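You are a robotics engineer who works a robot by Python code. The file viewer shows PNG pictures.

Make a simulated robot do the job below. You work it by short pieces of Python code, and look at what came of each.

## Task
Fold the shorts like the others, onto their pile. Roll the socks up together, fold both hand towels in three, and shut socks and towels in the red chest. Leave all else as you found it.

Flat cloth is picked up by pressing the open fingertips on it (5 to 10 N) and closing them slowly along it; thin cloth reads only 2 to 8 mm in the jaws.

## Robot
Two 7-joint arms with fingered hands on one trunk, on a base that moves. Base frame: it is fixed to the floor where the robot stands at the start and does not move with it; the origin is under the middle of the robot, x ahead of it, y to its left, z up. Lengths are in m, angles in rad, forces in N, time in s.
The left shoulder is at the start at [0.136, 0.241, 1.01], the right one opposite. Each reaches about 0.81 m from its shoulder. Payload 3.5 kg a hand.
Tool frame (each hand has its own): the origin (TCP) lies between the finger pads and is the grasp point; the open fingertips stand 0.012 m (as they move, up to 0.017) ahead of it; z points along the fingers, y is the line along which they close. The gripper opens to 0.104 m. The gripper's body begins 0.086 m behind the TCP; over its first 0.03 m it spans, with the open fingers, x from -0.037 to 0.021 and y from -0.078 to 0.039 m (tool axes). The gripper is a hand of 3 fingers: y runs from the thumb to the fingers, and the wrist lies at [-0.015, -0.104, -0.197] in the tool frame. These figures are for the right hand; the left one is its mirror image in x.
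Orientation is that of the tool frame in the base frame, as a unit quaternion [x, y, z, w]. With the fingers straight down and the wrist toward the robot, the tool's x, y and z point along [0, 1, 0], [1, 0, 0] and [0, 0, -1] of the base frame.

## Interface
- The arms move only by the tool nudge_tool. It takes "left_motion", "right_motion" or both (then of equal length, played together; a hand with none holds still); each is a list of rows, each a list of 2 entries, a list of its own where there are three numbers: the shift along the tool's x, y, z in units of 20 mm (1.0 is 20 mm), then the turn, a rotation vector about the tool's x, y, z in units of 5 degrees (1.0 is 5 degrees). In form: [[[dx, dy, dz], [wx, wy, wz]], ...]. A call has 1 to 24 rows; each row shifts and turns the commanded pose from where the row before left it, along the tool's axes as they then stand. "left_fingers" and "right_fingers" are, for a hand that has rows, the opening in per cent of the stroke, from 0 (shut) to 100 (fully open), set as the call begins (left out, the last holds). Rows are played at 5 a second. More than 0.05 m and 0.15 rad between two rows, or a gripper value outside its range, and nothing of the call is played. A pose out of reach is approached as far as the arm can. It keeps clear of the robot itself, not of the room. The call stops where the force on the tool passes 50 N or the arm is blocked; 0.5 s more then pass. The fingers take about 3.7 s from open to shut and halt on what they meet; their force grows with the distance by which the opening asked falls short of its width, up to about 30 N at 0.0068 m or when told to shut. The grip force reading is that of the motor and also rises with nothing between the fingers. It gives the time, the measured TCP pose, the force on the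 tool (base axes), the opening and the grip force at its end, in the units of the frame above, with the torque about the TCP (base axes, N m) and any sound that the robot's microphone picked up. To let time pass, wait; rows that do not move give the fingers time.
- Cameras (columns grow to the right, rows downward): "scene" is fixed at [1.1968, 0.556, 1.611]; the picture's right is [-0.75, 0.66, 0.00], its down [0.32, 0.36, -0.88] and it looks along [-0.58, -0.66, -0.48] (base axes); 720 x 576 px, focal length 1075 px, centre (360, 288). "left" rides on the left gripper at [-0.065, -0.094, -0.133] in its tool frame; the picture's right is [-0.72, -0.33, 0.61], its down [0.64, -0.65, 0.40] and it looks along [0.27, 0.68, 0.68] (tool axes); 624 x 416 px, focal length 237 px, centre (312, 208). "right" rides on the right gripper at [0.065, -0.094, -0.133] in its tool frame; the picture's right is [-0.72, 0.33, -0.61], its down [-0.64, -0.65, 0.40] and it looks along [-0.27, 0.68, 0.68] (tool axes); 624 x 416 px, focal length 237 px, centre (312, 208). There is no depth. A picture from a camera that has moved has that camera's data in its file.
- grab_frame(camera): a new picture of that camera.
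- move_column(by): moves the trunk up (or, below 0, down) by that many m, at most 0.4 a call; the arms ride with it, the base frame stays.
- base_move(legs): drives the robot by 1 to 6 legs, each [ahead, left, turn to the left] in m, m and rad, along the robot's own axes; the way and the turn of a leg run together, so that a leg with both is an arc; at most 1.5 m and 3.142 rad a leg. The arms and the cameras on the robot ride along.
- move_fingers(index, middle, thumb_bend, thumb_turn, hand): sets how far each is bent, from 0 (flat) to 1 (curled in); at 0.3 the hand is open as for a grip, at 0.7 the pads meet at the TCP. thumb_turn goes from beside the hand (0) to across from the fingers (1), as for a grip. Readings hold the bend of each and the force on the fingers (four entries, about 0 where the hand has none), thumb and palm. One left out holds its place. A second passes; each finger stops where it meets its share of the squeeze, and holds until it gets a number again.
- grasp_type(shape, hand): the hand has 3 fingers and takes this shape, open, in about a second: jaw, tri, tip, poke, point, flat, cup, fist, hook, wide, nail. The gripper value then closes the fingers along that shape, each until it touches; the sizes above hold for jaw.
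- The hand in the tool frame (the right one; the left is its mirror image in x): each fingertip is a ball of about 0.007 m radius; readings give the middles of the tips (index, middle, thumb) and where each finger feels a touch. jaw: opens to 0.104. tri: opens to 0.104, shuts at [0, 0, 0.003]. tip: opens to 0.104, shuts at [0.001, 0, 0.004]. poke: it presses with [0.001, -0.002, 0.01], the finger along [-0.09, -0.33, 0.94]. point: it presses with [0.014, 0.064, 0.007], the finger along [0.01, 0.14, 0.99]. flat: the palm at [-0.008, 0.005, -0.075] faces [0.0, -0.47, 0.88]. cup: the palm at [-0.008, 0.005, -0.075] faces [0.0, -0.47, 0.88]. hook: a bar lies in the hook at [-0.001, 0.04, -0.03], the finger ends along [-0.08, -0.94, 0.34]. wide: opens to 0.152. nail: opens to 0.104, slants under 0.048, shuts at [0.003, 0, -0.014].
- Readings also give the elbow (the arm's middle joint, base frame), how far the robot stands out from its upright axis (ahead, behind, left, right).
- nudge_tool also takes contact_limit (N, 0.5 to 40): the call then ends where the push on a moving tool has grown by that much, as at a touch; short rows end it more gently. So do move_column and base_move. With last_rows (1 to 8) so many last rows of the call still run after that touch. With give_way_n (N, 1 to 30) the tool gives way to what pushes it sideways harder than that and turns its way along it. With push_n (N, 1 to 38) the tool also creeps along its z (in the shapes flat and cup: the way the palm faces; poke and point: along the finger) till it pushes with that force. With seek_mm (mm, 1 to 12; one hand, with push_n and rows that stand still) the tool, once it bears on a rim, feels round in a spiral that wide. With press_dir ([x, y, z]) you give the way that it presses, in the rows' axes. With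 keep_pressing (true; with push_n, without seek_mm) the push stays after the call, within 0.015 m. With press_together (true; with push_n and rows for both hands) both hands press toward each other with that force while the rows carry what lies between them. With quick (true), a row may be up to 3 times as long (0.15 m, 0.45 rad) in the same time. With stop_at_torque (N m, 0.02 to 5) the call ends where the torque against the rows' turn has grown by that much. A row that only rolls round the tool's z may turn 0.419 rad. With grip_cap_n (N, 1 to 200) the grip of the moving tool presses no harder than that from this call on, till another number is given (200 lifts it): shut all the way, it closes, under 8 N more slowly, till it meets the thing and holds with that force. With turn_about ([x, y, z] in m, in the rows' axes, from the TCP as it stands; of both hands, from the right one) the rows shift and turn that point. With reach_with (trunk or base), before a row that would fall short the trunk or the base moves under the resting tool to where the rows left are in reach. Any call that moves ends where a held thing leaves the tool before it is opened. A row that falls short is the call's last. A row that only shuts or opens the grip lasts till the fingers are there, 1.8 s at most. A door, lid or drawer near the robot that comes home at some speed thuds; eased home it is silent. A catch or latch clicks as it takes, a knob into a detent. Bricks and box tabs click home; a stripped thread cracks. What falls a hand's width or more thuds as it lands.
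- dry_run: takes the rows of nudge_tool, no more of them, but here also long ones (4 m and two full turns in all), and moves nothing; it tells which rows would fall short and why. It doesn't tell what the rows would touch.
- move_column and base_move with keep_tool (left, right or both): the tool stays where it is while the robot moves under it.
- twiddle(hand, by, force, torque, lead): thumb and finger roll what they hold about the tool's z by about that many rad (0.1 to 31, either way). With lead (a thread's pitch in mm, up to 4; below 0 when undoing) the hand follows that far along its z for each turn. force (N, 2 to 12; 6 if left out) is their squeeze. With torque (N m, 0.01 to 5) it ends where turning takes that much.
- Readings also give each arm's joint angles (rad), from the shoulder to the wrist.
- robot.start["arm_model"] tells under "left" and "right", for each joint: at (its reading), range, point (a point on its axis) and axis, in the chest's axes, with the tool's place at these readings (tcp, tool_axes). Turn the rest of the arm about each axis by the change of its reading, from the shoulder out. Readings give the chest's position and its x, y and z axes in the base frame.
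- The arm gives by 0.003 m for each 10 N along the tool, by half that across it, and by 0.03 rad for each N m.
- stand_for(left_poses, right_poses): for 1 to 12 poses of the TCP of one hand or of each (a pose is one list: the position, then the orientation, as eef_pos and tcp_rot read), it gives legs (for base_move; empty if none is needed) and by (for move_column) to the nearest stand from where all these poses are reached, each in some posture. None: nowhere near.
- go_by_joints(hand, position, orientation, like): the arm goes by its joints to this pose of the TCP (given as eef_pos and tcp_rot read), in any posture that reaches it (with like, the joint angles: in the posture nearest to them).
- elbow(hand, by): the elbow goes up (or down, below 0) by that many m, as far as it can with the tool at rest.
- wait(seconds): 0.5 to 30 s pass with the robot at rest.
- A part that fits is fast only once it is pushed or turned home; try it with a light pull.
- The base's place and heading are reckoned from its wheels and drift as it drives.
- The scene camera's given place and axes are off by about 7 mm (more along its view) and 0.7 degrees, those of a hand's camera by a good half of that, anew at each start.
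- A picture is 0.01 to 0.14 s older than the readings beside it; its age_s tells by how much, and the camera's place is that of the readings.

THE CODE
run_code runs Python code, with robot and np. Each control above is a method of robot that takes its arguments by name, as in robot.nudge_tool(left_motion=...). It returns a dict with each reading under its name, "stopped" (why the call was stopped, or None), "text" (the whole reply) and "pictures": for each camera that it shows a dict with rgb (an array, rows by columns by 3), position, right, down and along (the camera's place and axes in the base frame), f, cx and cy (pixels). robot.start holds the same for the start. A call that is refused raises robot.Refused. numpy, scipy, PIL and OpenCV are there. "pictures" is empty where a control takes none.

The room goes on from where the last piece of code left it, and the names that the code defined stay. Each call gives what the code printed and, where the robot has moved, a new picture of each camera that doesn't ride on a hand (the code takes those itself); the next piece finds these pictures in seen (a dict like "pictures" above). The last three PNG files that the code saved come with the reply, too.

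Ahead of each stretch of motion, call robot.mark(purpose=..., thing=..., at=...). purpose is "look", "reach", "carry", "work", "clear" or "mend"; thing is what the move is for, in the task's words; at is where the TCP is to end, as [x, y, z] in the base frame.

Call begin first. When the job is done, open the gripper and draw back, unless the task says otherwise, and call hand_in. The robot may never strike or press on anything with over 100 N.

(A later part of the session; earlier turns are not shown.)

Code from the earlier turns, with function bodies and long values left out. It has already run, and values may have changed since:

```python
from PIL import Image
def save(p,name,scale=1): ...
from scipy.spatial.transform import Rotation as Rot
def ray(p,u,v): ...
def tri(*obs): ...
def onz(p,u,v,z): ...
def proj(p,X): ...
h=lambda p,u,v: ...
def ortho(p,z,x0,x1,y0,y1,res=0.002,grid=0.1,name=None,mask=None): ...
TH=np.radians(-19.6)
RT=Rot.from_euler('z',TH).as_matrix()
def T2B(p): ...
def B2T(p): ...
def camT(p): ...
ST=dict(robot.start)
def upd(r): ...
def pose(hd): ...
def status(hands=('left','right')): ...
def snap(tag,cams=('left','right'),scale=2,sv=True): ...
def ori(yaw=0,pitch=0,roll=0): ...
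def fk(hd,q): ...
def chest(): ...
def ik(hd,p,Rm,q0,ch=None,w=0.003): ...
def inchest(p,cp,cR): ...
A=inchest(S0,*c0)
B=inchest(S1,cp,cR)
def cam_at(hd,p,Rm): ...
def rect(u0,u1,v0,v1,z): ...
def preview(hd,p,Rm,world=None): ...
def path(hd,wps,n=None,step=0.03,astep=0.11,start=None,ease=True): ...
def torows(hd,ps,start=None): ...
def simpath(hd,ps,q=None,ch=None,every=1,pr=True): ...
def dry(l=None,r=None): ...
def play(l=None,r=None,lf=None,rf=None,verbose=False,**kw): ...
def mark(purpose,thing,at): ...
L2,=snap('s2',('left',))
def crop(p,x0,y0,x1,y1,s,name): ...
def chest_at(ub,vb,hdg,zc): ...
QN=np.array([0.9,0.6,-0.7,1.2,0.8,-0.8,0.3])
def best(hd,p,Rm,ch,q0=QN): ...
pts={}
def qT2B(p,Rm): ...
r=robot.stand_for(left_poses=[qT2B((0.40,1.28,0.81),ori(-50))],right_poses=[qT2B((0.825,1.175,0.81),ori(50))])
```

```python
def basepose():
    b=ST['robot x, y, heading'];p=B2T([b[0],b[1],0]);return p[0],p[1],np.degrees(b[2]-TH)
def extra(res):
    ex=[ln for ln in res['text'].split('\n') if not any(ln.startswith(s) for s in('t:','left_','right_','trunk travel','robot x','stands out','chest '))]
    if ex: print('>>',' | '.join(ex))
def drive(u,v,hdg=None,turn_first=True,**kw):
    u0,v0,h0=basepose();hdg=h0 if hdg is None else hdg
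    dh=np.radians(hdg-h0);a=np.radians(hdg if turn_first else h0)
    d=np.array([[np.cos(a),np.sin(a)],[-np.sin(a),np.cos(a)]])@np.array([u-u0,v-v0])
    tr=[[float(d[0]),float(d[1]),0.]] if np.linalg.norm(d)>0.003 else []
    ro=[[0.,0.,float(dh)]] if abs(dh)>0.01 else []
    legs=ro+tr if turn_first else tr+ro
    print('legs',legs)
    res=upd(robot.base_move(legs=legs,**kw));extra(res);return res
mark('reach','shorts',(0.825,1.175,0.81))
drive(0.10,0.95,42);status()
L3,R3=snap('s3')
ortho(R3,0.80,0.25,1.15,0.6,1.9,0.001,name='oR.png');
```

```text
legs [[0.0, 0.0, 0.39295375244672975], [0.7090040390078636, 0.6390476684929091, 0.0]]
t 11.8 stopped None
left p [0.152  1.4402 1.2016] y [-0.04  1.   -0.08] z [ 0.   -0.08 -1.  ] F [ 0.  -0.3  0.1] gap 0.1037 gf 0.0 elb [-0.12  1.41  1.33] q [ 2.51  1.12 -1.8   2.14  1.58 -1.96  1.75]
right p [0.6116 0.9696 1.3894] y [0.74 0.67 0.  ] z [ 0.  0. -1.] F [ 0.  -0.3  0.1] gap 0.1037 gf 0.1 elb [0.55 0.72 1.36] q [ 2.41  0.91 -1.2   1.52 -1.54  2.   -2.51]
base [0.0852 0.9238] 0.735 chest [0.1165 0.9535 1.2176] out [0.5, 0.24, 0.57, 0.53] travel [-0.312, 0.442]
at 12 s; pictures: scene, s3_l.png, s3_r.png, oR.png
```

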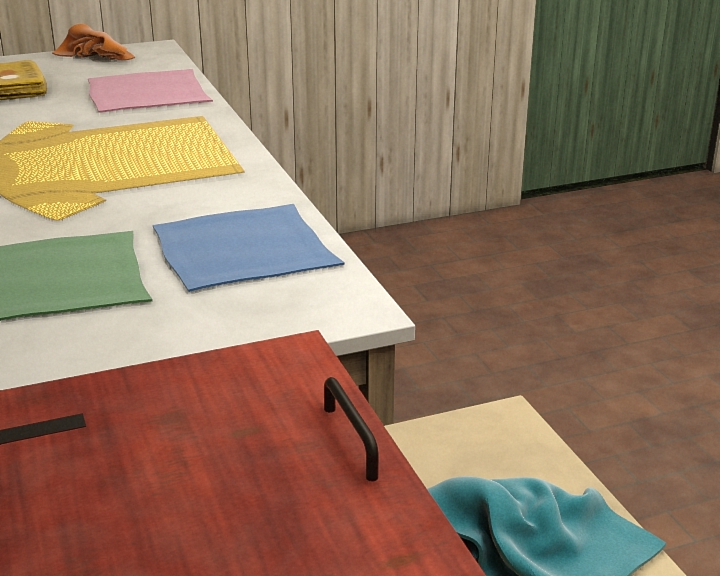

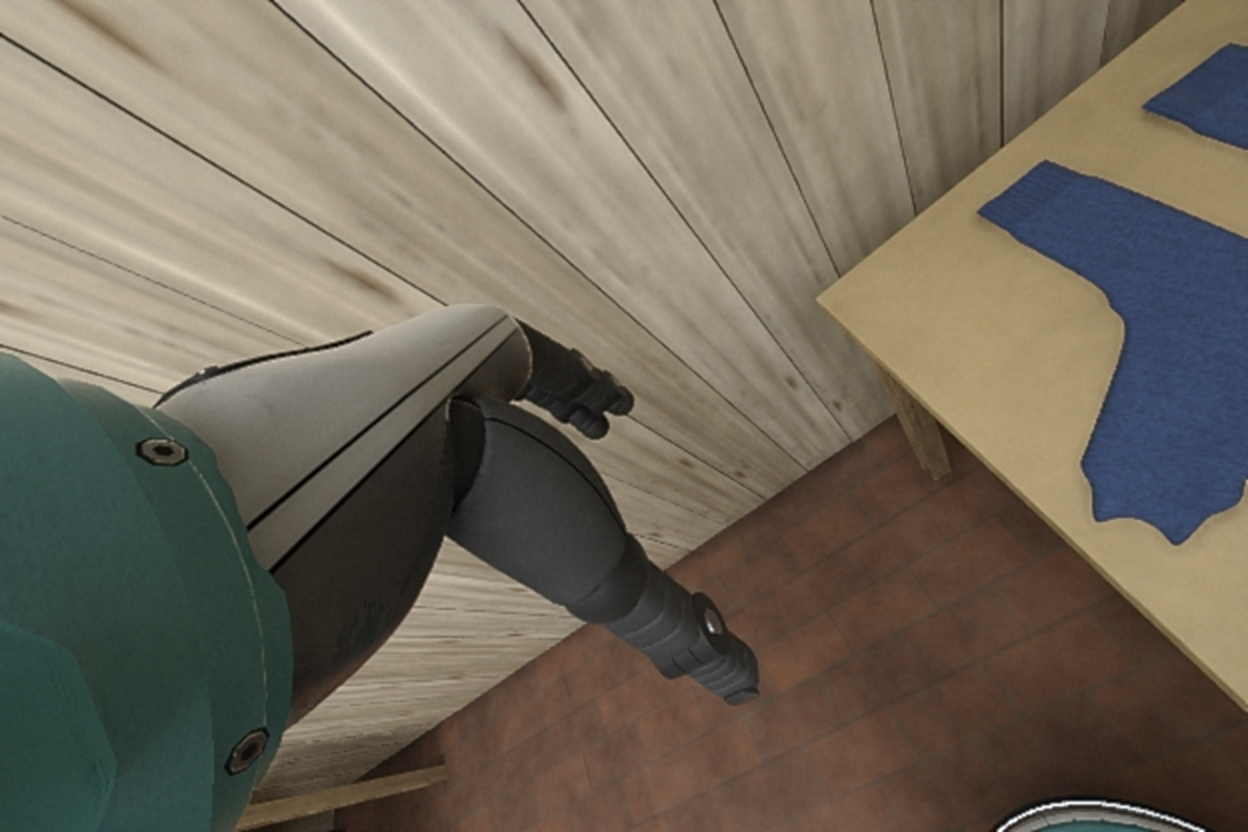

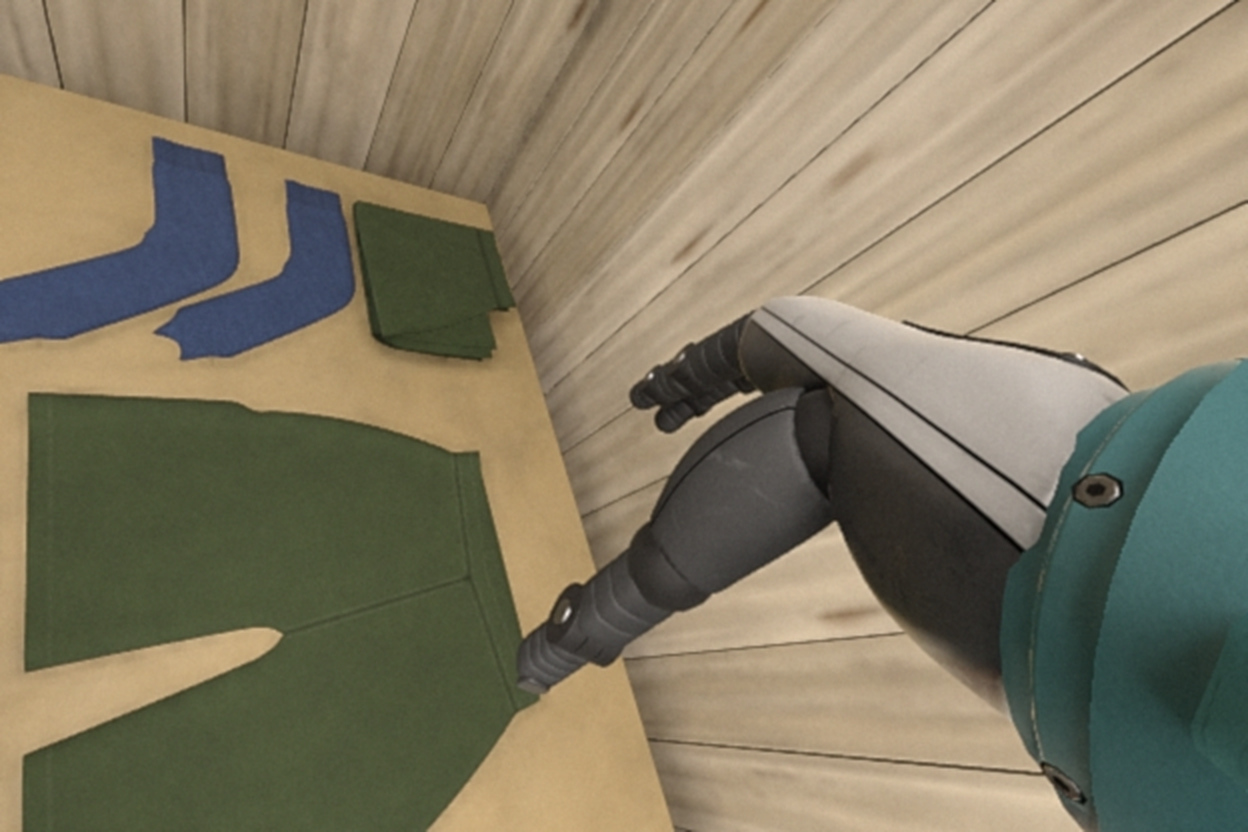

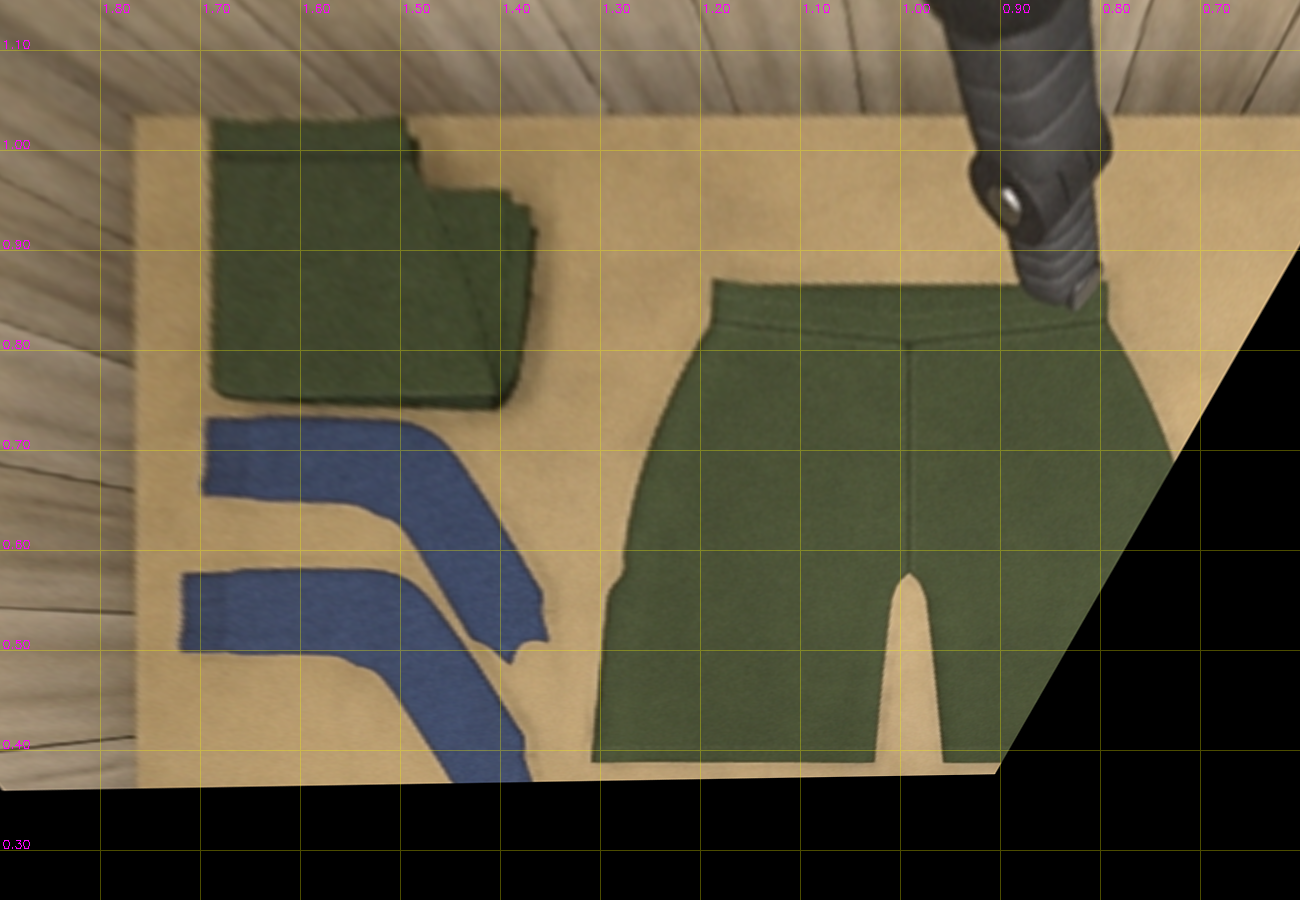

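```python
print('cuff a',tri(h(L3,978,212),h(R3,153,138)));print('cuff b',tri(h(L3,1045,161),h(R3,224,155)));print('cuff2',tri(h(L3,1143,106),h(R3,286,180)))
print('table FL',onz(L3,817/2,299/2,0.8),'edge',onz(L3,1247/2,708/2,0.8))
for nm,px in dict(hemL=(29,393),waistL=(479,452),crotch=(283,634),inL=(25,671),inR=(23,757),waistR=(537,700),pileFL=(357,203),pileFR=(380,340),pileBL=(494,232),pileBR=(514,306)).items():
    print(nm,onz(R3,px[0]/2,px[1]/2,0.803))
ortho(L3,0.80,0.25,0.8,1.25,1.8,0.0007,name='oL.png')
crop(R3,165,90,275,190,9,'c1.png')
u0,v0,h0=basepose()
for zc in [1.15,1.12,1.09]:
    c1=chest_at(u0,v0,h0,zc);c2=chest_at(u0+0.015,v0-0.36,h0,zc)
    print(zc)
    for yw in (30,45,60):
        print(' start',best('right',(0.845,1.165,0.81),ori(yw),c1));print(' end  ',best('right',(0.845,0.815,0.82),ori(yw),c2))
    print('      ',best('left',(0.41,1.285,0.81),ori(-50),c1));print('      ',best('left',(0.41,0.70,0.82),ori(-80,-10),c2))
```

```text
cuff a (array([0.4978, 1.7135, 0.8011]), [0.0021, 0.0021])
cuff b (array([0.5763, 1.7166, 0.7977]), [0.0036, 0.0036])
cuff2 (array([0.6542, 1.6937, 0.801 ]), [0.0022, 0.0022])
table FL [0.3166 1.7572 0.8   ] edge [0.3142 1.2722 0.8   ]
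hemL [0.3889 1.3072 0.803 ]
waistL [0.8697 1.1854 0.803 ]
crotch [0.577  0.9918 0.803 ]
inL [0.3886 1.0269 0.803 ]
inR [0.3881 0.9562 0.803 ]
waistR [0.8625 0.7954 0.803 ]
pileFL [0.7589 1.6798 0.803 ]
pileFR [0.7495 1.3954 0.803 ]
pileBL [1.0319 1.6873 0.803 ]
pileBR [1.0263 1.4951 0.803 ]
1.15
 start r e=0.000 q=[ 1.23  0.43 -0.77  0.8   0.59 -0.99  0.46] elb=[0.57 0.89 1.02] wrist_ch=[ 0.57 -0.32 -0.04]
 end   r e=0.000 q=[ 1.22  0.44 -0.78  0.9   0.56 -1.06  0.52] elb=[0.59 0.53 1.02] wrist_ch=[ 0.56 -0.31 -0.03]
 start r e=0.000 q=[ 1.25  0.45 -0.75  0.72  0.82 -0.92  0.04] elb=[0.58 0.89 1.03] wrist_ch=[ 0.57 -0.35 -0.04]
 end   r e=0.000 q=[ 1.23  0.46 -0.76  0.84  0.78 -0.98  0.14] elb=[0.59 0.53 1.02] wrist_ch=[ 0.56 -0.33 -0.03]
 start r e=0.000 q=[ 1.32  0.39 -0.64  0.49  1.02 -0.92 -0.49] elb=[0.58 0.91 1.04] wrist_ch=[ 0.58 -0.38 -0.03]
 end   r e=0.000 q=[ 1.27  0.43 -0.69  0.68  1.   -0.97 -0.34] elb=[0.59 0.54 1.03] wrist_ch=[ 0.57 -0.36 -0.02]
       l e=0.000 q=[ 1.01  0.44 -0.94  1.6   1.33 -1.31 -0.76] elb=[0.08 1.39 0.97] wrist_ch=[ 0.45  0.15 -0.06]
       l e=0.000 q=[ 1.12  0.01 -1.32  1.7   1.21 -1.46 -0.59] elb=[0.2  0.95 0.97] wrist_ch=[ 0.32 -0.06 -0.06]
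1.12
 start r e=0.000 q=[ 1.25  0.5  -0.75  0.98  0.58 -1.12  0.5 ] elb=[0.59 0.88 0.99] wrist_ch=[ 0.55 -0.32  0.01]
 end   r e=0.000 q=[ 1.24  0.49 -0.75  1.05  0.56 -1.17  0.55] elb=[0.6  0.52 0.99] wrist_ch=[ 0.55 -0.31  0.02]
 start r e=0.000 q=[ 1.26  0.52 -0.74  0.92  0.8  -1.03  0.13] elb=[0.59 0.88 1.  ] wrist_ch=[ 0.55 -0.35  0.01]
 end   r e=0.000 q=[ 1.25  0.53 -0.75  1.01  0.77 -1.08  0.2 ] elb=[0.61 0.51 0.99] wrist_ch=[ 0.55 -0.33  0.02]
 start r e=0.000 q=[ 1.3   0.49 -0.68  0.77  1.01 -1.03 -0.32] elb=[0.59 0.89 1.01] wrist_ch=[ 0.56 -0.38  0.01]
 end   r e=0.000 q=[ 1.28  0.51 -0.71  0.88  0.99 -1.06 -0.22] elb=[0.61 0.52 1.  ] wrist_ch=[ 0.56 -0.36  0.02]
       l e=0.000 q=[ 1.07  0.47 -0.92  1.7   1.35 -1.35 -0.67] elb=[0.08 1.4  0.94] wrist_ch=[ 0.44  0.15 -0.02]
       l e=0.000 q=[ 1.2  -0.01 -1.3   1.77  1.24 -1.5  -0.5 ] elb=[0.22 0.96 0.95] wrist_ch=[ 0.3  -0.06 -0.02]
1.09
 start r e=0.000 q=[ 1.28  0.55 -0.73  1.11  0.59 -1.22  0.52] elb=[0.6  0.88 0.96] wrist_ch=[ 0.53 -0.32  0.05]
 end   r e=0.000 q=[ 1.28  0.54 -0.73  1.18  0.58 -1.28  0.57] elb=[0.61 0.52 0.96] wrist_ch=[ 0.53 -0.31  0.06]
 start r e=0.000 q=[ 1.29  0.58 -0.72  1.06  0.8  -1.13  0.19] elb=[0.6  0.87 0.97] wrist_ch=[ 0.54 -0.35  0.05]
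 end   r e=0.000 q=[ 1.29  0.58 -0.73  1.13  0.78 -1.18  0.25] elb=[0.62 0.51 0.97] wrist_ch=[ 0.53 -0.33  0.06]
 start r e=0.000 q=[ 1.32  0.56 -0.69  0.93  1.01 -1.11 -0.22] elb=[0.61 0.87 0.98] wrist_ch=[ 0.54 -0.38  0.06]
 end   r e=0.000 q=[ 1.32  0.57 -0.7   1.02  0.98 -1.14 -0.14] elb=[0.62 0.51 0.98] wrist_ch=[ 0.54 -0.36  0.06]
       l e=0.000 q=[ 1.13  0.48 -0.9   1.78  1.37 -1.4  -0.59] elb=[0.09 1.42 0.92] wrist_ch=[0.42 0.15 0.02]
       l e=0.000 q=[ 1.27 -0.02 -1.27  1.83  1.28 -1.55 -0.42] elb=[0.24 0.97 0.94] wrist_ch=[ 0.29 -0.06  0.01]
at 12 s; pictures: oL.png, c1.png
```

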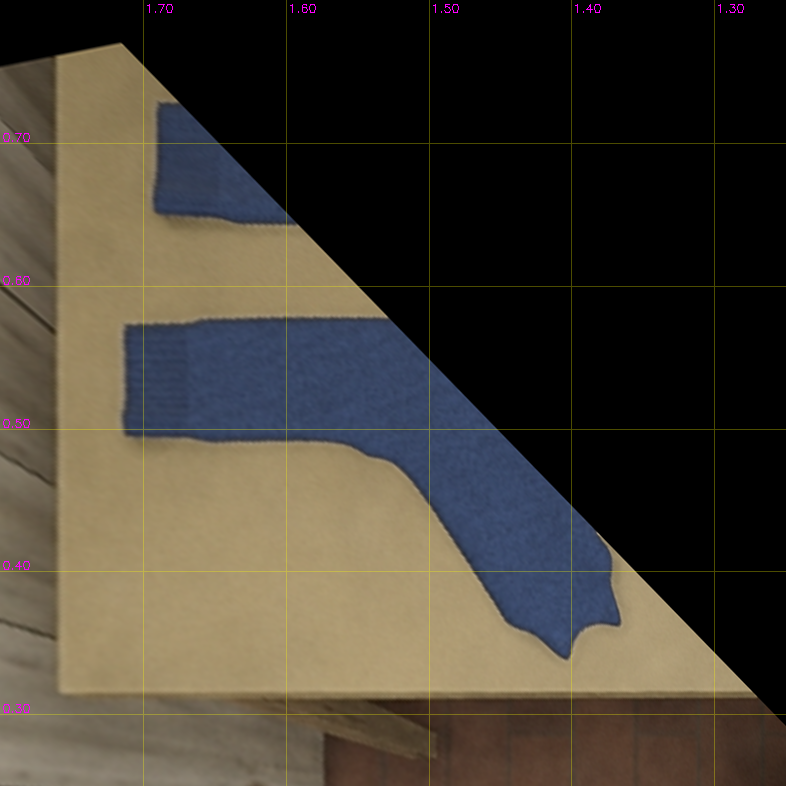

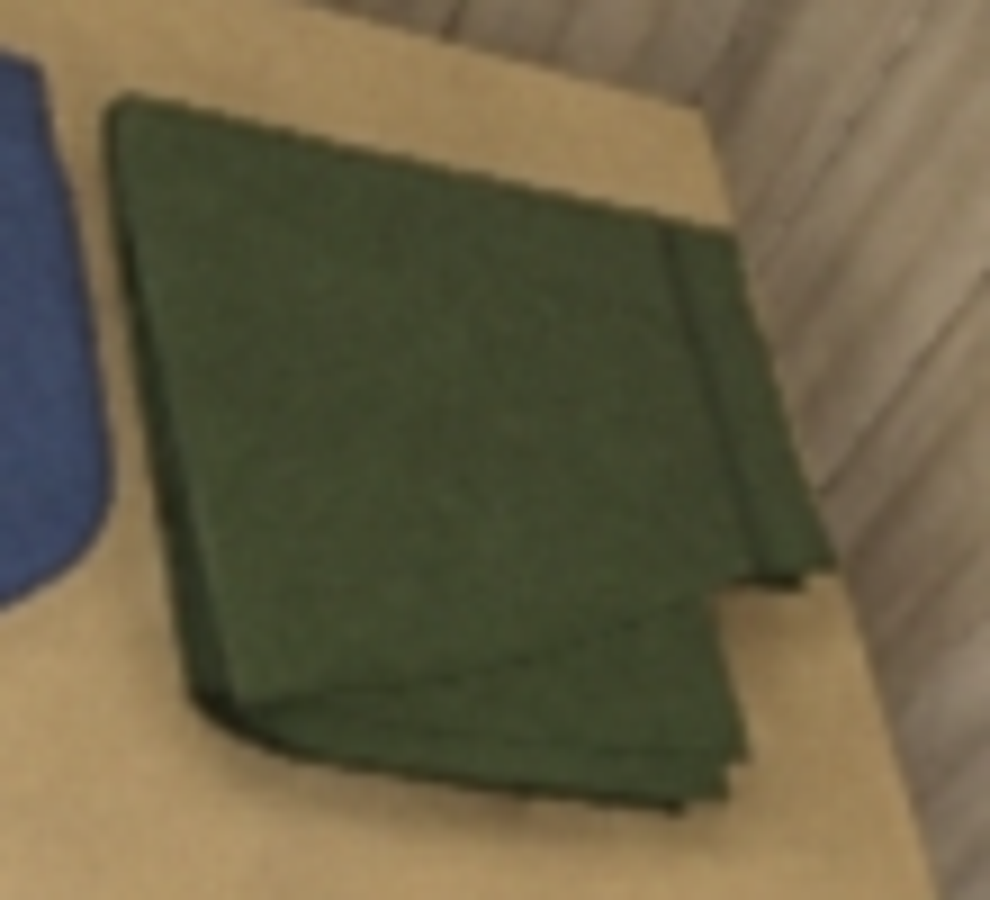

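```python
c1=chest_at(u0,v0,h0,1.13)
qa,e,el=ik('right',np.array([0.6116,0.9696,1.302]),ori(42),np.array(ST['right_joint angles']),c1)
PRE_R=(np.array([0.79,1.12,0.95]),ori(48))
qb,e,el=ik('right',*PRE_R,np.array([1.5,0.65,-0.85,1.1,0.85,-1.3,0.2]),c1);print(qa,qb,e,el)
for t in np.linspace(0,1,9):
    p,Rm,pts=fk('right',qa+(qb-qa)*t);print(round(t,2),(c1[0]+c1[1]@p).round(3),(c1[1]@Rm)[:,2].round(2))
```

```text
[ 2.6603  0.9683 -1.3484  1.6079 -1.413   1.9771 -2.4532] [ 1.3463  0.8066 -0.7909  1.4577  0.9806 -1.3562  0.334 ] 4.072122901562066e-05 [0.6102 0.7997 1.0498]
0.0 [0.612 0.97  1.302] [ 0.  0. -1.]
0.12 [0.55  1.076 1.316] [-0.45  0.36 -0.82]
0.25 [0.502 1.136 1.383] [-0.83  0.51 -0.24]
0.38 [0.527 1.157 1.468] [-0.73  0.46  0.49]
0.5 [0.636 1.164 1.505] [-0.12  0.37  0.92]
0.62 [0.776 1.17  1.444] [0.63 0.3  0.72]
0.75 [0.871 1.172 1.291] [0.97 0.25 0.  ]
0.88 [0.874 1.158 1.102] [ 0.68  0.15 -0.72]
1.0 [0.79 1.12 0.95] [-0. -0. -1.]
at 12 s; pictures: none, as the robot has not moved
```

```python
def gobj(hd,p,Rm,like=None):
    a=qT2B(p,Rm);kw=dict(hand=hd,position=a[:3],orientation=a[3:])
    if like is not None: kw['like']=[float(x) for x in like]
    res=upd(robot.go_by_joints(**kw));extra(res);return res
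mark('reach','shorts',PRE_R[0])
res=upd(robot.move_column(by=-0.085));extra(res);status()
try:
    gobj('right',*PRE_R,like=qb)
except robot.Refused as ex: print('REFUSED',ex)
status()
R4,=snap('s4',('right',))
```

```text
t 13.4 stopped None
left p [0.1513 1.4391 1.118 ] y [-0.04  1.   -0.09] z [ 0.   -0.09 -1.  ] F [0.6 0.3 0. ] gap 0.1037 gf 0.1 elb [-0.11  1.43  1.23] q [ 2.61  1.17 -1.75  2.22  1.64 -2.01  1.78]
right p [0.6106 0.9692 1.3053] y [0.74 0.67 0.  ] z [ 0.  0. -1.] F [0.2 0.2 0. ] gap 0.1037 gf 0.1 elb [0.56 0.72 1.28] q [ 2.57  0.95 -1.26  1.6  -1.46  2.01 -2.46]
base [0.0852 0.9239] 0.735 chest [0.1362 0.9714 1.1325] out [0.5, 0.24, 0.57, 0.54] travel [-0.227, 0.527]
t 18.4 stopped None
left p [0.1518 1.4402 1.1168] y [-0.04  1.   -0.08] z [ 0.   -0.08 -1.  ] F [ 0.6 -0.5  1.5] gap 0.1037 gf 0.1 elb [-0.11  1.43  1.23] q [ 2.61  1.17 -1.76  2.22  1.63 -2.01  1.78]
right p [0.7896 1.1199 0.9502] y [ 0.67  0.74 -0.  ] z [-0.01  0.   -1.  ] F [ 0.2  0.2 -0.2] gap 0.1037 gf 0.0 elb [0.6  0.8  1.05] q [ 1.32  0.78 -0.76  1.42  0.96 -1.35  0.31]
base [0.0853 0.924 ] 0.735 chest [0.1362 0.9714 1.1336] out [0.73, 0.24, 0.57, 0.51] travel [-0.227, 0.527]
at 18 s; pictures: scene, s4_r.png
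```

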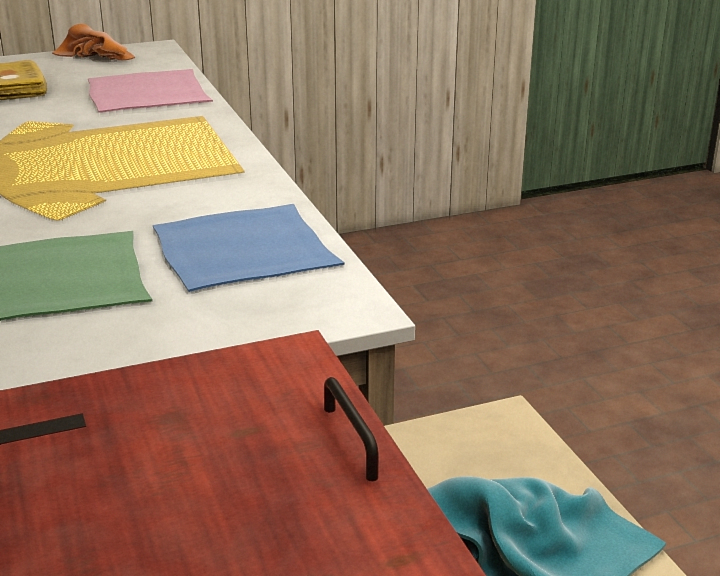

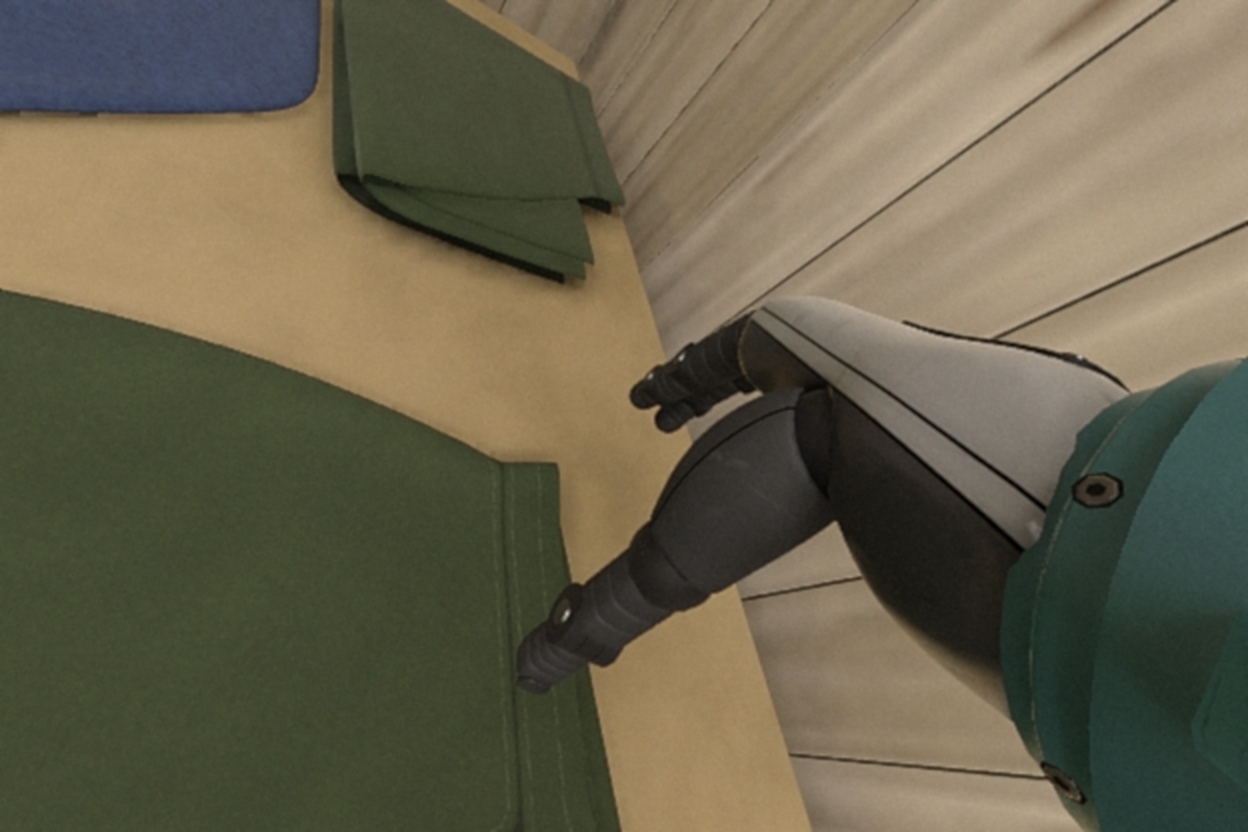

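```python
c9=lambda x,y:(R3,165+x/9,90+y/9)
print('waist corner',tri(h(R3,479,452),h(R4,557,464)),onz(R4,557/2,464/2,0.803))
print('band low',tri(h(R3,455,452),h(R4,503,462)),onz(R4,503/2,462/2,0.803))
print('pile waist R top',tri(c9(836,572),h(R4,624,205)))
print('pile waist L top',tri(c9(736,235),h(R4,586,86)))
print('pile hem top',tri(c9(750,762),h(R4,594,263)))
print('pile hem 2',tri(c9(727,798),h(R4,585,278)))
print('pile hem 3',tri(c9(685,811),h(R4,565,282)))
print('pile fold R top',tri(c9(238,705),h(R4,360,176)))
print('pile fold R out',tri(c9(190,695),h(R4,337,175)))
crop(R4,150,0,330,150,7,'c1.png')
ortho(R4,0.803,0.65,1.05,0.95,1.45,0.0005,grid=0.05,name='oR.png');
```

```text
waist corner (array([0.8671, 1.1848, 0.8082]), [0.0011, 0.0011]) [0.8707 1.1877 0.803 ]
band low (array([0.832 , 1.1925, 0.7961]), [0.0003, 0.0003]) [0.8282 1.1904 0.803 ]
pile waist R top (array([1.0145, 1.4791, 0.8221]), [0.0013, 0.0013])
pile waist L top (array([1.0101, 1.663 , 0.8263]), [0.0029, 0.0029])
pile hem top (array([0.9435, 1.3766, 0.8232]), [0.0012, 0.0012])
pile hem 2 (array([0.9339, 1.363 , 0.8156]), [0.0003, 0.0003])
pile hem 3 (array([0.9202, 1.3635, 0.8032]), [0.0008, 0.0008])
pile fold R top (array([0.7476, 1.3893, 0.8234]), [0.0001, 0.0001])
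pile fold R out (array([0.7379, 1.4029, 0.8062]), [0.0004, 0.0004])
at 18 s; pictures: c1.png, oR.png
```

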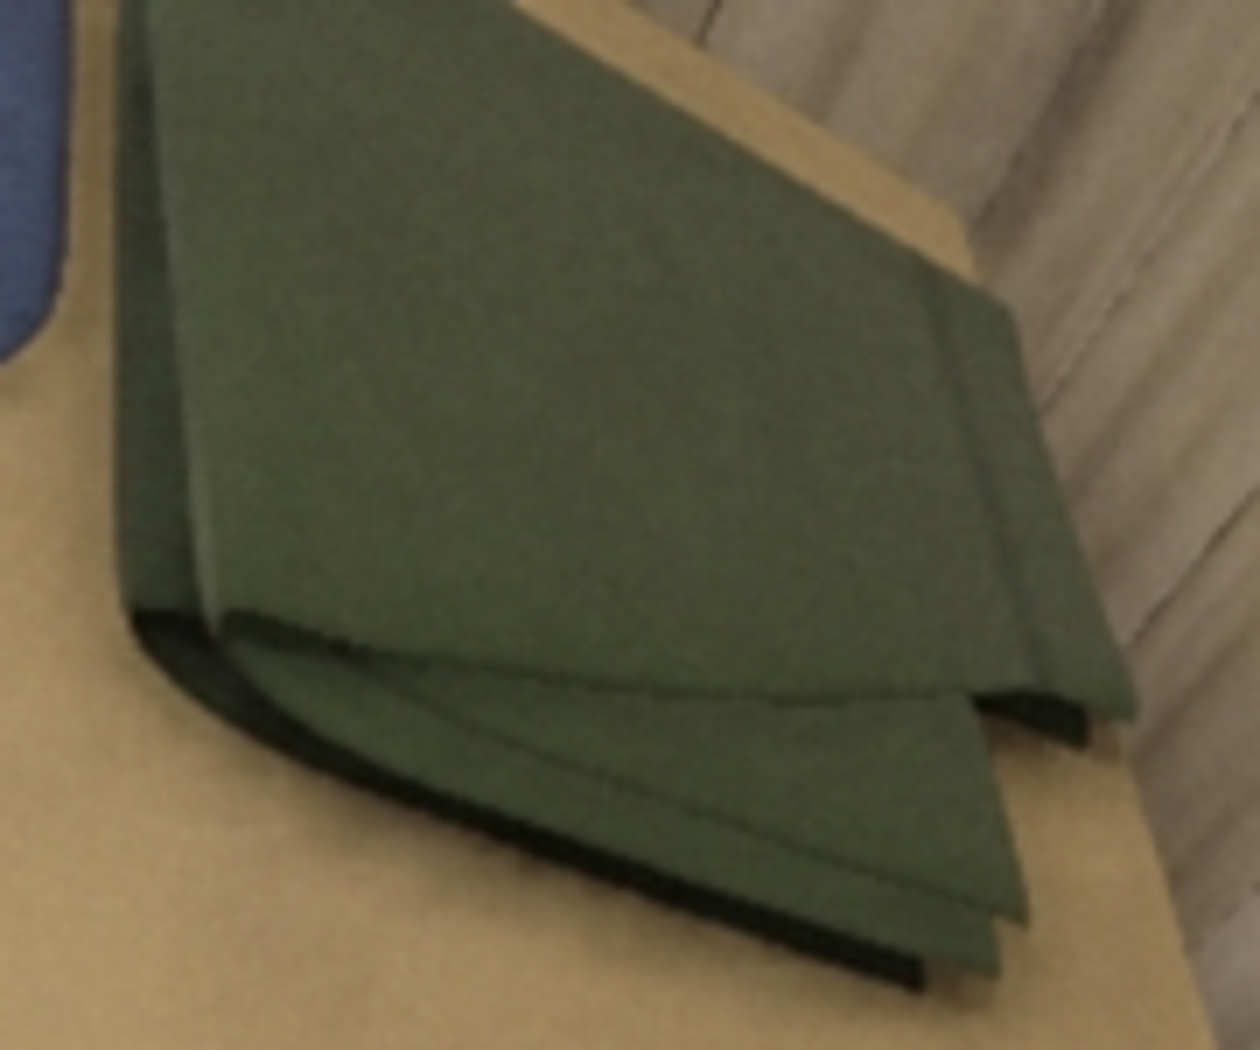

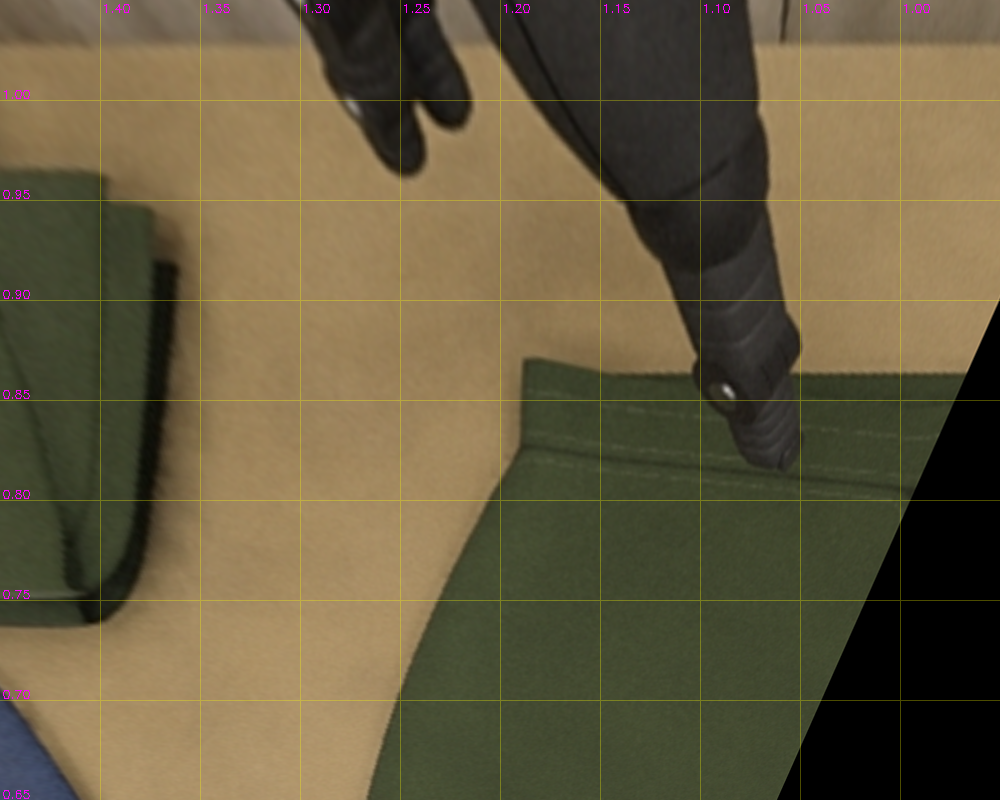

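```python
pl=path('left',[((0.30,1.37,1.02),ori(10)),((0.414,1.272,0.875),ori(-68))],n=24,ease=True)
pr=path('right',[((0.836,1.146,0.875),ori(58))],n=24)
rows=torows('left',pl);print(max(np.linalg.norm(r[1]) for r in rows)*np.radians(5))
if max(np.linalg.norm(r[1]) for r in rows)*np.radians(5)>0.148:
    pl=path('left',[((0.30,1.37,1.02),ori(10)),((0.414,1.272,0.875),ori(-68))],n=24,ease=False)
simpath('left',pl,every=4);simpath('right',pr,every=12);dry(pl,pr)
```

```text
0.13697704458527465
0 [0.155 1.439 1.115] [ 2.64  1.16 -1.8   2.23  1.63 -1.98  1.77] 0.0 [-0.12  1.43  1.24]
4 [0.2   1.422 1.093] [ 2.56  1.16 -1.78  2.29  1.56 -1.72  1.49] 0.0 [-0.11  1.43  1.23]
8 [0.257 1.395 1.055] [ 2.41  1.15 -1.79  2.31  1.48 -1.35  1.08] 0.0 [-0.1   1.44  1.21]
12 [0.309 1.364 1.012] [ 2.23  1.07 -1.81  2.22  1.52 -1.01  0.57] 0.0 [-0.06  1.45  1.2 ]
16 [0.357 1.328 0.959] [ 1.99  0.88 -1.77  2.    1.78 -0.85 -0.13] 0.0 [0.   1.46 1.17]
20 [0.4   1.287 0.898] [ 1.76  0.6  -1.67  1.68  2.01 -0.98 -0.82] 0.0 [0.09 1.45 1.12]
23 [0.414 1.272 0.875] [ 1.69  0.49 -1.65  1.55  2.06 -1.07 -1.03] 0.0 [0.12 1.44 1.11]
0 [0.79  1.12  0.949] [ 1.32  0.78 -0.76  1.42  0.97 -1.35  0.3 ] 0.0 [0.6  0.8  1.05]
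12 [0.815 1.134 0.909] [ 1.31  0.71 -0.78  1.2   1.01 -1.22  0.08] 0.0 [0.6  0.82 1.04]
23 [0.836 1.146 0.875] [ 1.33  0.61 -0.78  0.95  1.06 -1.11 -0.15] 0.0 [0.6  0.85 1.04]
every row is in reach
left fingertips at the last pose, as now bent (base frame): [[0.814, 1.001, 0.872], [0.831, 1.001, 0.871], [0.815, 1.118, 0.873]]
right fingertips at the last pose, as now bent (base frame): [[1.214, 0.839, 0.871], [1.226, 0.827, 0.871], [1.126, 0.762, 0.873]]
at 18 s; pictures: scene
```

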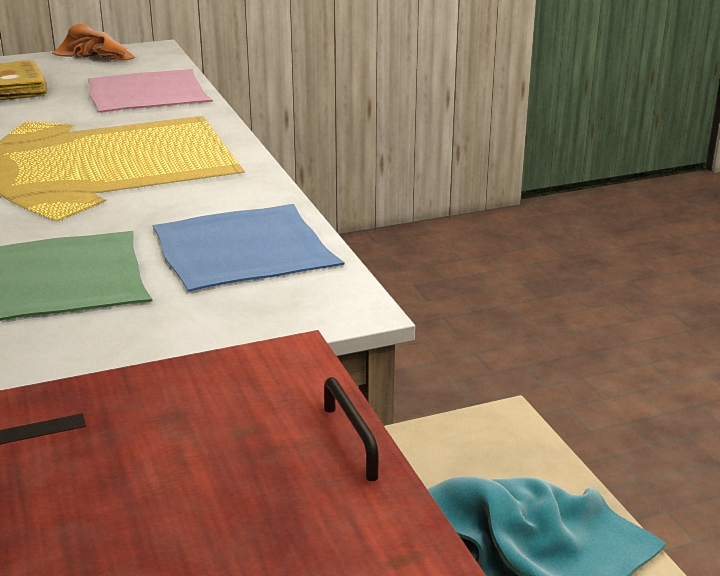

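```python
mark('reach','shorts',(0.416,1.266,0.815))
play(pl,pr,lf=42,rf=42);status()
print(ST['left_fingertips'],ST['right_fingertips'],ST['left_bend'])
L5,R5=snap('s5')
def tips(hd):
    p,Rm=pose(hd);return p+np.array(ST[hd+'_fingertips'])@Rm.T
print(tips('left'),tips('right'))
a=ortho(L5,0.803,0.3,0.55,1.1,1.4,0.0005,grid=0.05);b=ortho(R5,0.803,0.72,0.97,1.0,1.3,0.0005,grid=0.05)
Image.fromarray(np.hstack([a[:500],b[:500]])).save('o.png')
```

```text
>> left joints allow a turn about the tool's z of: [2.269, -3.491] | right joints allow a turn about the tool's z of: [1.571, -0.349]
t 23.6 stopped None
left p [0.415  1.2721 0.8755] y [ 0.38 -0.93 -0.  ] z [-0. -0. -1.] F [-0.2  0.2  0.1] gap 0.0439 gf 0.1 elb [0.12 1.44 1.11] q [ 1.7   0.49 -1.66  1.54  2.07 -1.06 -1.03]
right p [0.8366 1.1461 0.8752] y [ 0.54  0.84 -0.  ] z [ 0.   -0.01 -1.  ] F [ 0.  -0.1  0.3] gap 0.0439 gf 0.1 elb [0.6  0.85 1.04] q [ 1.33  0.61 -0.78  0.95  1.05 -1.12 -0.14]
base [0.0853 0.924 ] 0.735 chest [0.1367 0.9718 1.1318] out [0.77, 0.24, 0.42, 0.47] travel [-0.227, 0.527]
[[-0.0067, 0.0287, 0.0046], [0.0116, 0.0281, 0.0025], [0.0005, -0.0293, 0.0026]] [[0.006, 0.0275, 0.0042], [-0.0111, 0.0292, 0.0044], [0.0001, -0.0301, 0.0019]] [0.54, 0.54, 0.52, 1.0]
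[[0.4196 1.243  0.8709]
 [0.4363 1.2505 0.873 ]
 [0.4044 1.2995 0.8729]] [[0.8463 1.1725 0.8709]
 [0.8616 1.1648 0.8708]
 [0.8204 1.1207 0.8734]]
at 24 s; pictures: scene, s5_l.png, s5_r.png, o.png
```

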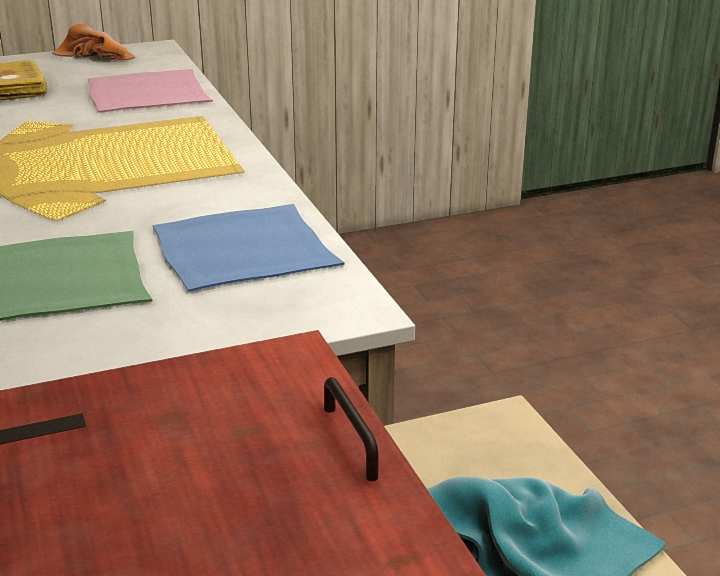

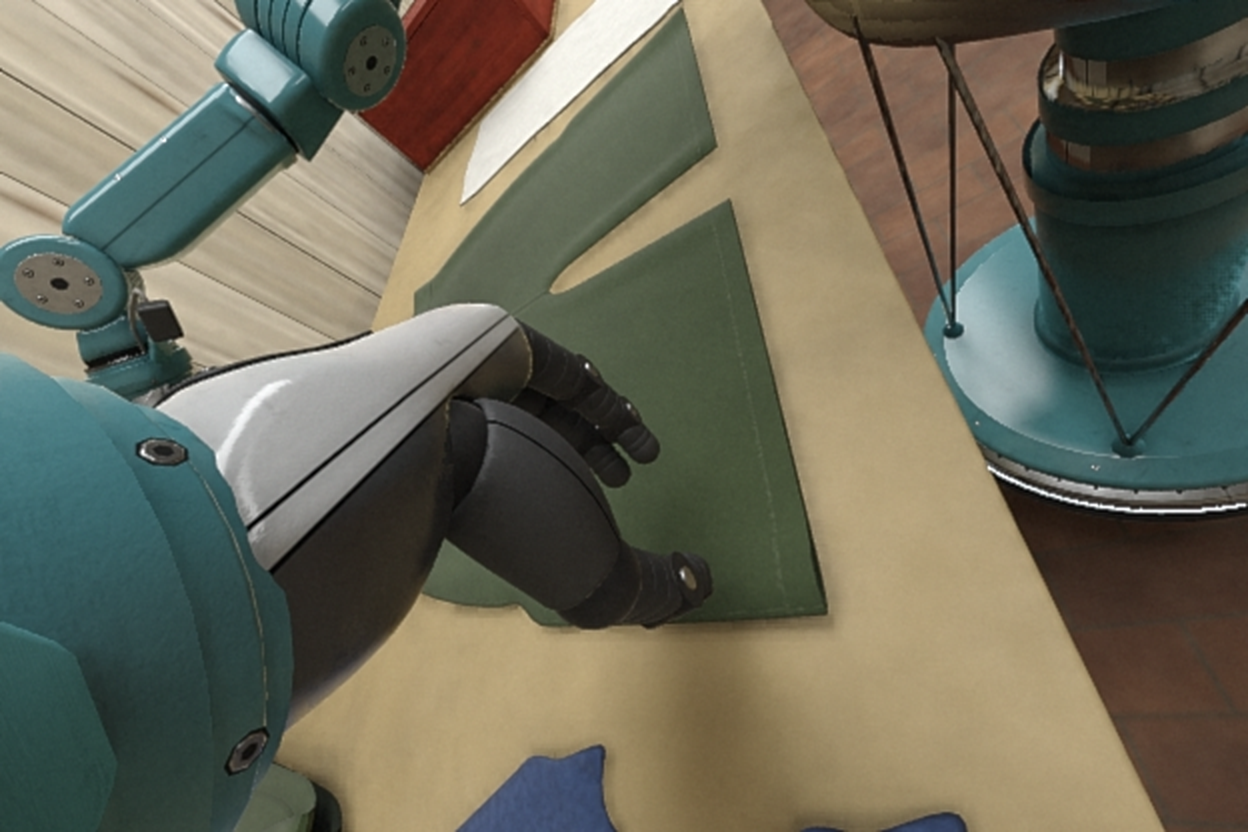

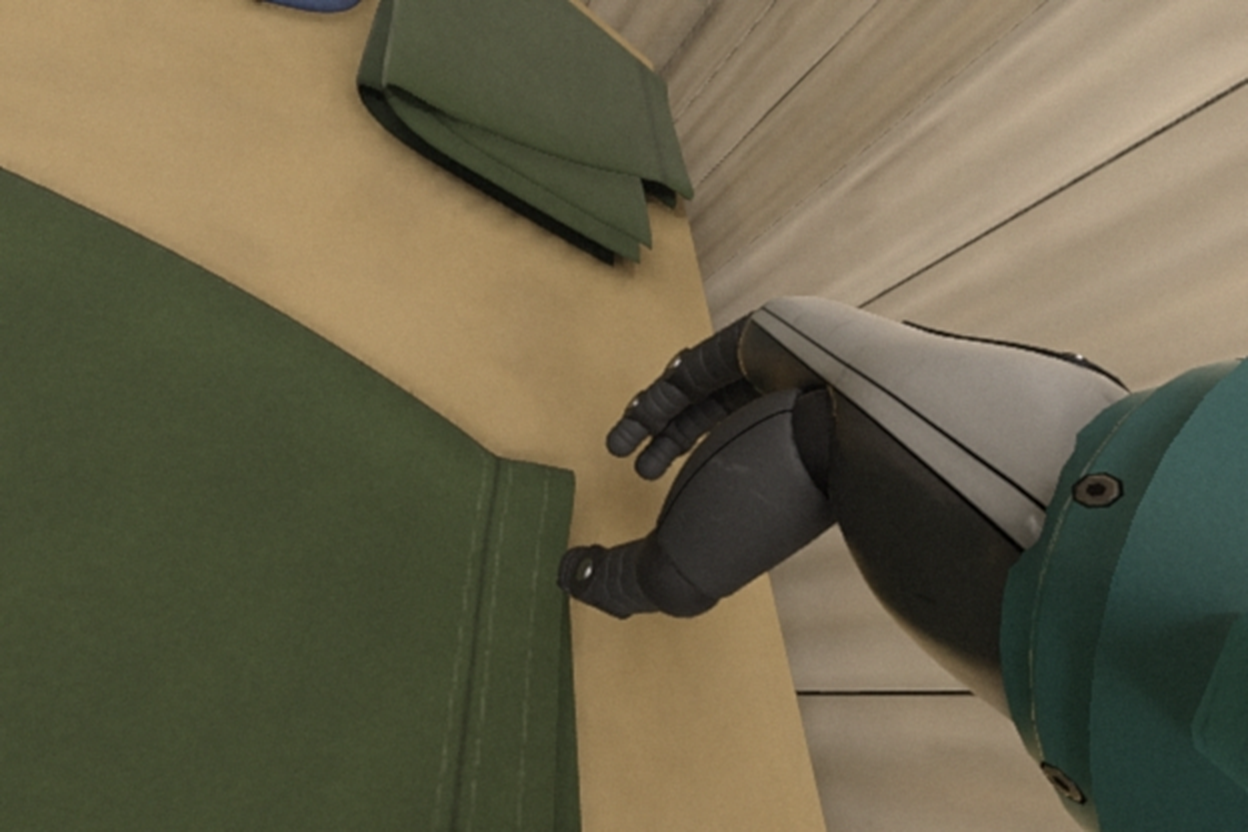

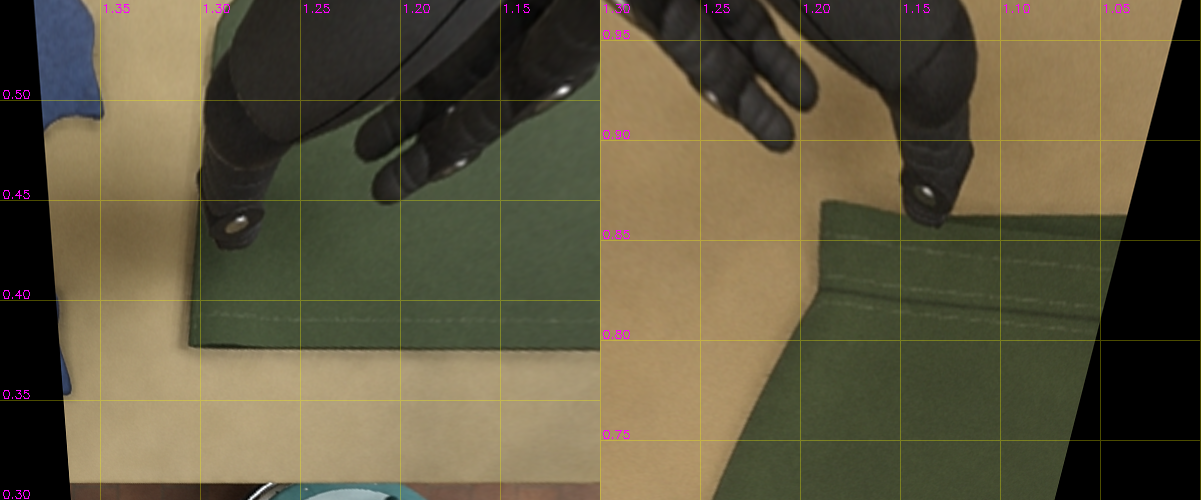

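```python
pl=path('left',[((0.408,1.267,0.821),ori(-68))],n=4,ease=False)
pr=path('right',[((0.830,1.150,0.821),ori(58))],n=4,ease=False)
play(pl,pr);status()
Z=[[0,0,0],[0,0,0]]
res=upd(robot.nudge_tool(left_motion=[Z]*5,right_motion=[Z]*5,push_n=7));extra(res);status()
for hd in('left','right'): print(ST[hd+'_finger forces'],ST[hd+'_fingertips'])
L6,R6=snap('s6')
```

```text
>> left joints allow a turn about the tool's z of: [2.269, -0.524] | right joints allow a turn about the tool's z of: [1.571, -0.349]
t 24.8 stopped None
left p [0.4073 1.2673 0.8201] y [ 0.38 -0.93 -0.  ] z [-0. -0. -1.] F [ 0.3 -0.4  0.4] gap 0.0439 gf 0.0 elb [0.12 1.43 1.08] q [ 1.6   0.49 -1.69  1.54  1.99 -0.99 -1.07]
right p [0.8308 1.1499 0.8203] y [0.53 0.85 0.  ] z [ 0.  0. -1.] F [0.1 0.1 0.5] gap 0.0442 gf 0.1 elb [0.59 0.86 1.01] q [ 1.24  0.58 -0.77  0.91  1.04 -1.01 -0.18]
base [0.0853 0.924 ] 0.735 chest [0.1369 0.9719 1.1318] out [0.77, 0.24, 0.42, 0.46] travel [-0.227, 0.527]
>> left joints allow a turn about the tool's z of: [2.269, -0.524] | right joints allow a turn about the tool's z of: [1.396, -0.349]
t 26.3 stopped None
left p [0.4076 1.267  0.8127] y [ 0.37 -0.93  0.  ] z [ 0.01  0.   -1.  ] F [-1.4 -0.4  7.2] gap 0.0422 gf 0.1 elb [0.12 1.43 1.07] q [ 1.58  0.48 -1.69  1.53  1.98 -0.98 -1.09]
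right p [0.831  1.1501 0.8146] y [0.53 0.85 0.01] z [ 0.01  0.   -1.  ] F [0.2 0.1 7.3] gap 0.0425 gf 0.2 elb [0.59 0.86 1.01] q [ 1.23  0.57 -0.77  0.89  1.04 -0.99 -0.2 ]
base [0.0853 0.924 ] 0.735 chest [0.1358 0.9712 1.132 ] out [0.77, 0.24, 0.42, 0.46] travel [-0.227, 0.527]
[0.1, 0.1, 0.0, 0.0, 0.1, 0.0] [[-0.0067, 0.0287, 0.0046], [0.0113, 0.0284, 0.0036], [-0.0002, -0.0292, 0.0029]]
[0.1, 0.0, 0.0, 0.1, 0.0, 0.1] [[0.006, 0.0275, 0.0042], [-0.0106, 0.0283, 0.0032], [0.0001, -0.0301, 0.0027]]
at 26 s; pictures: scene, s6_l.png, s6_r.png
```

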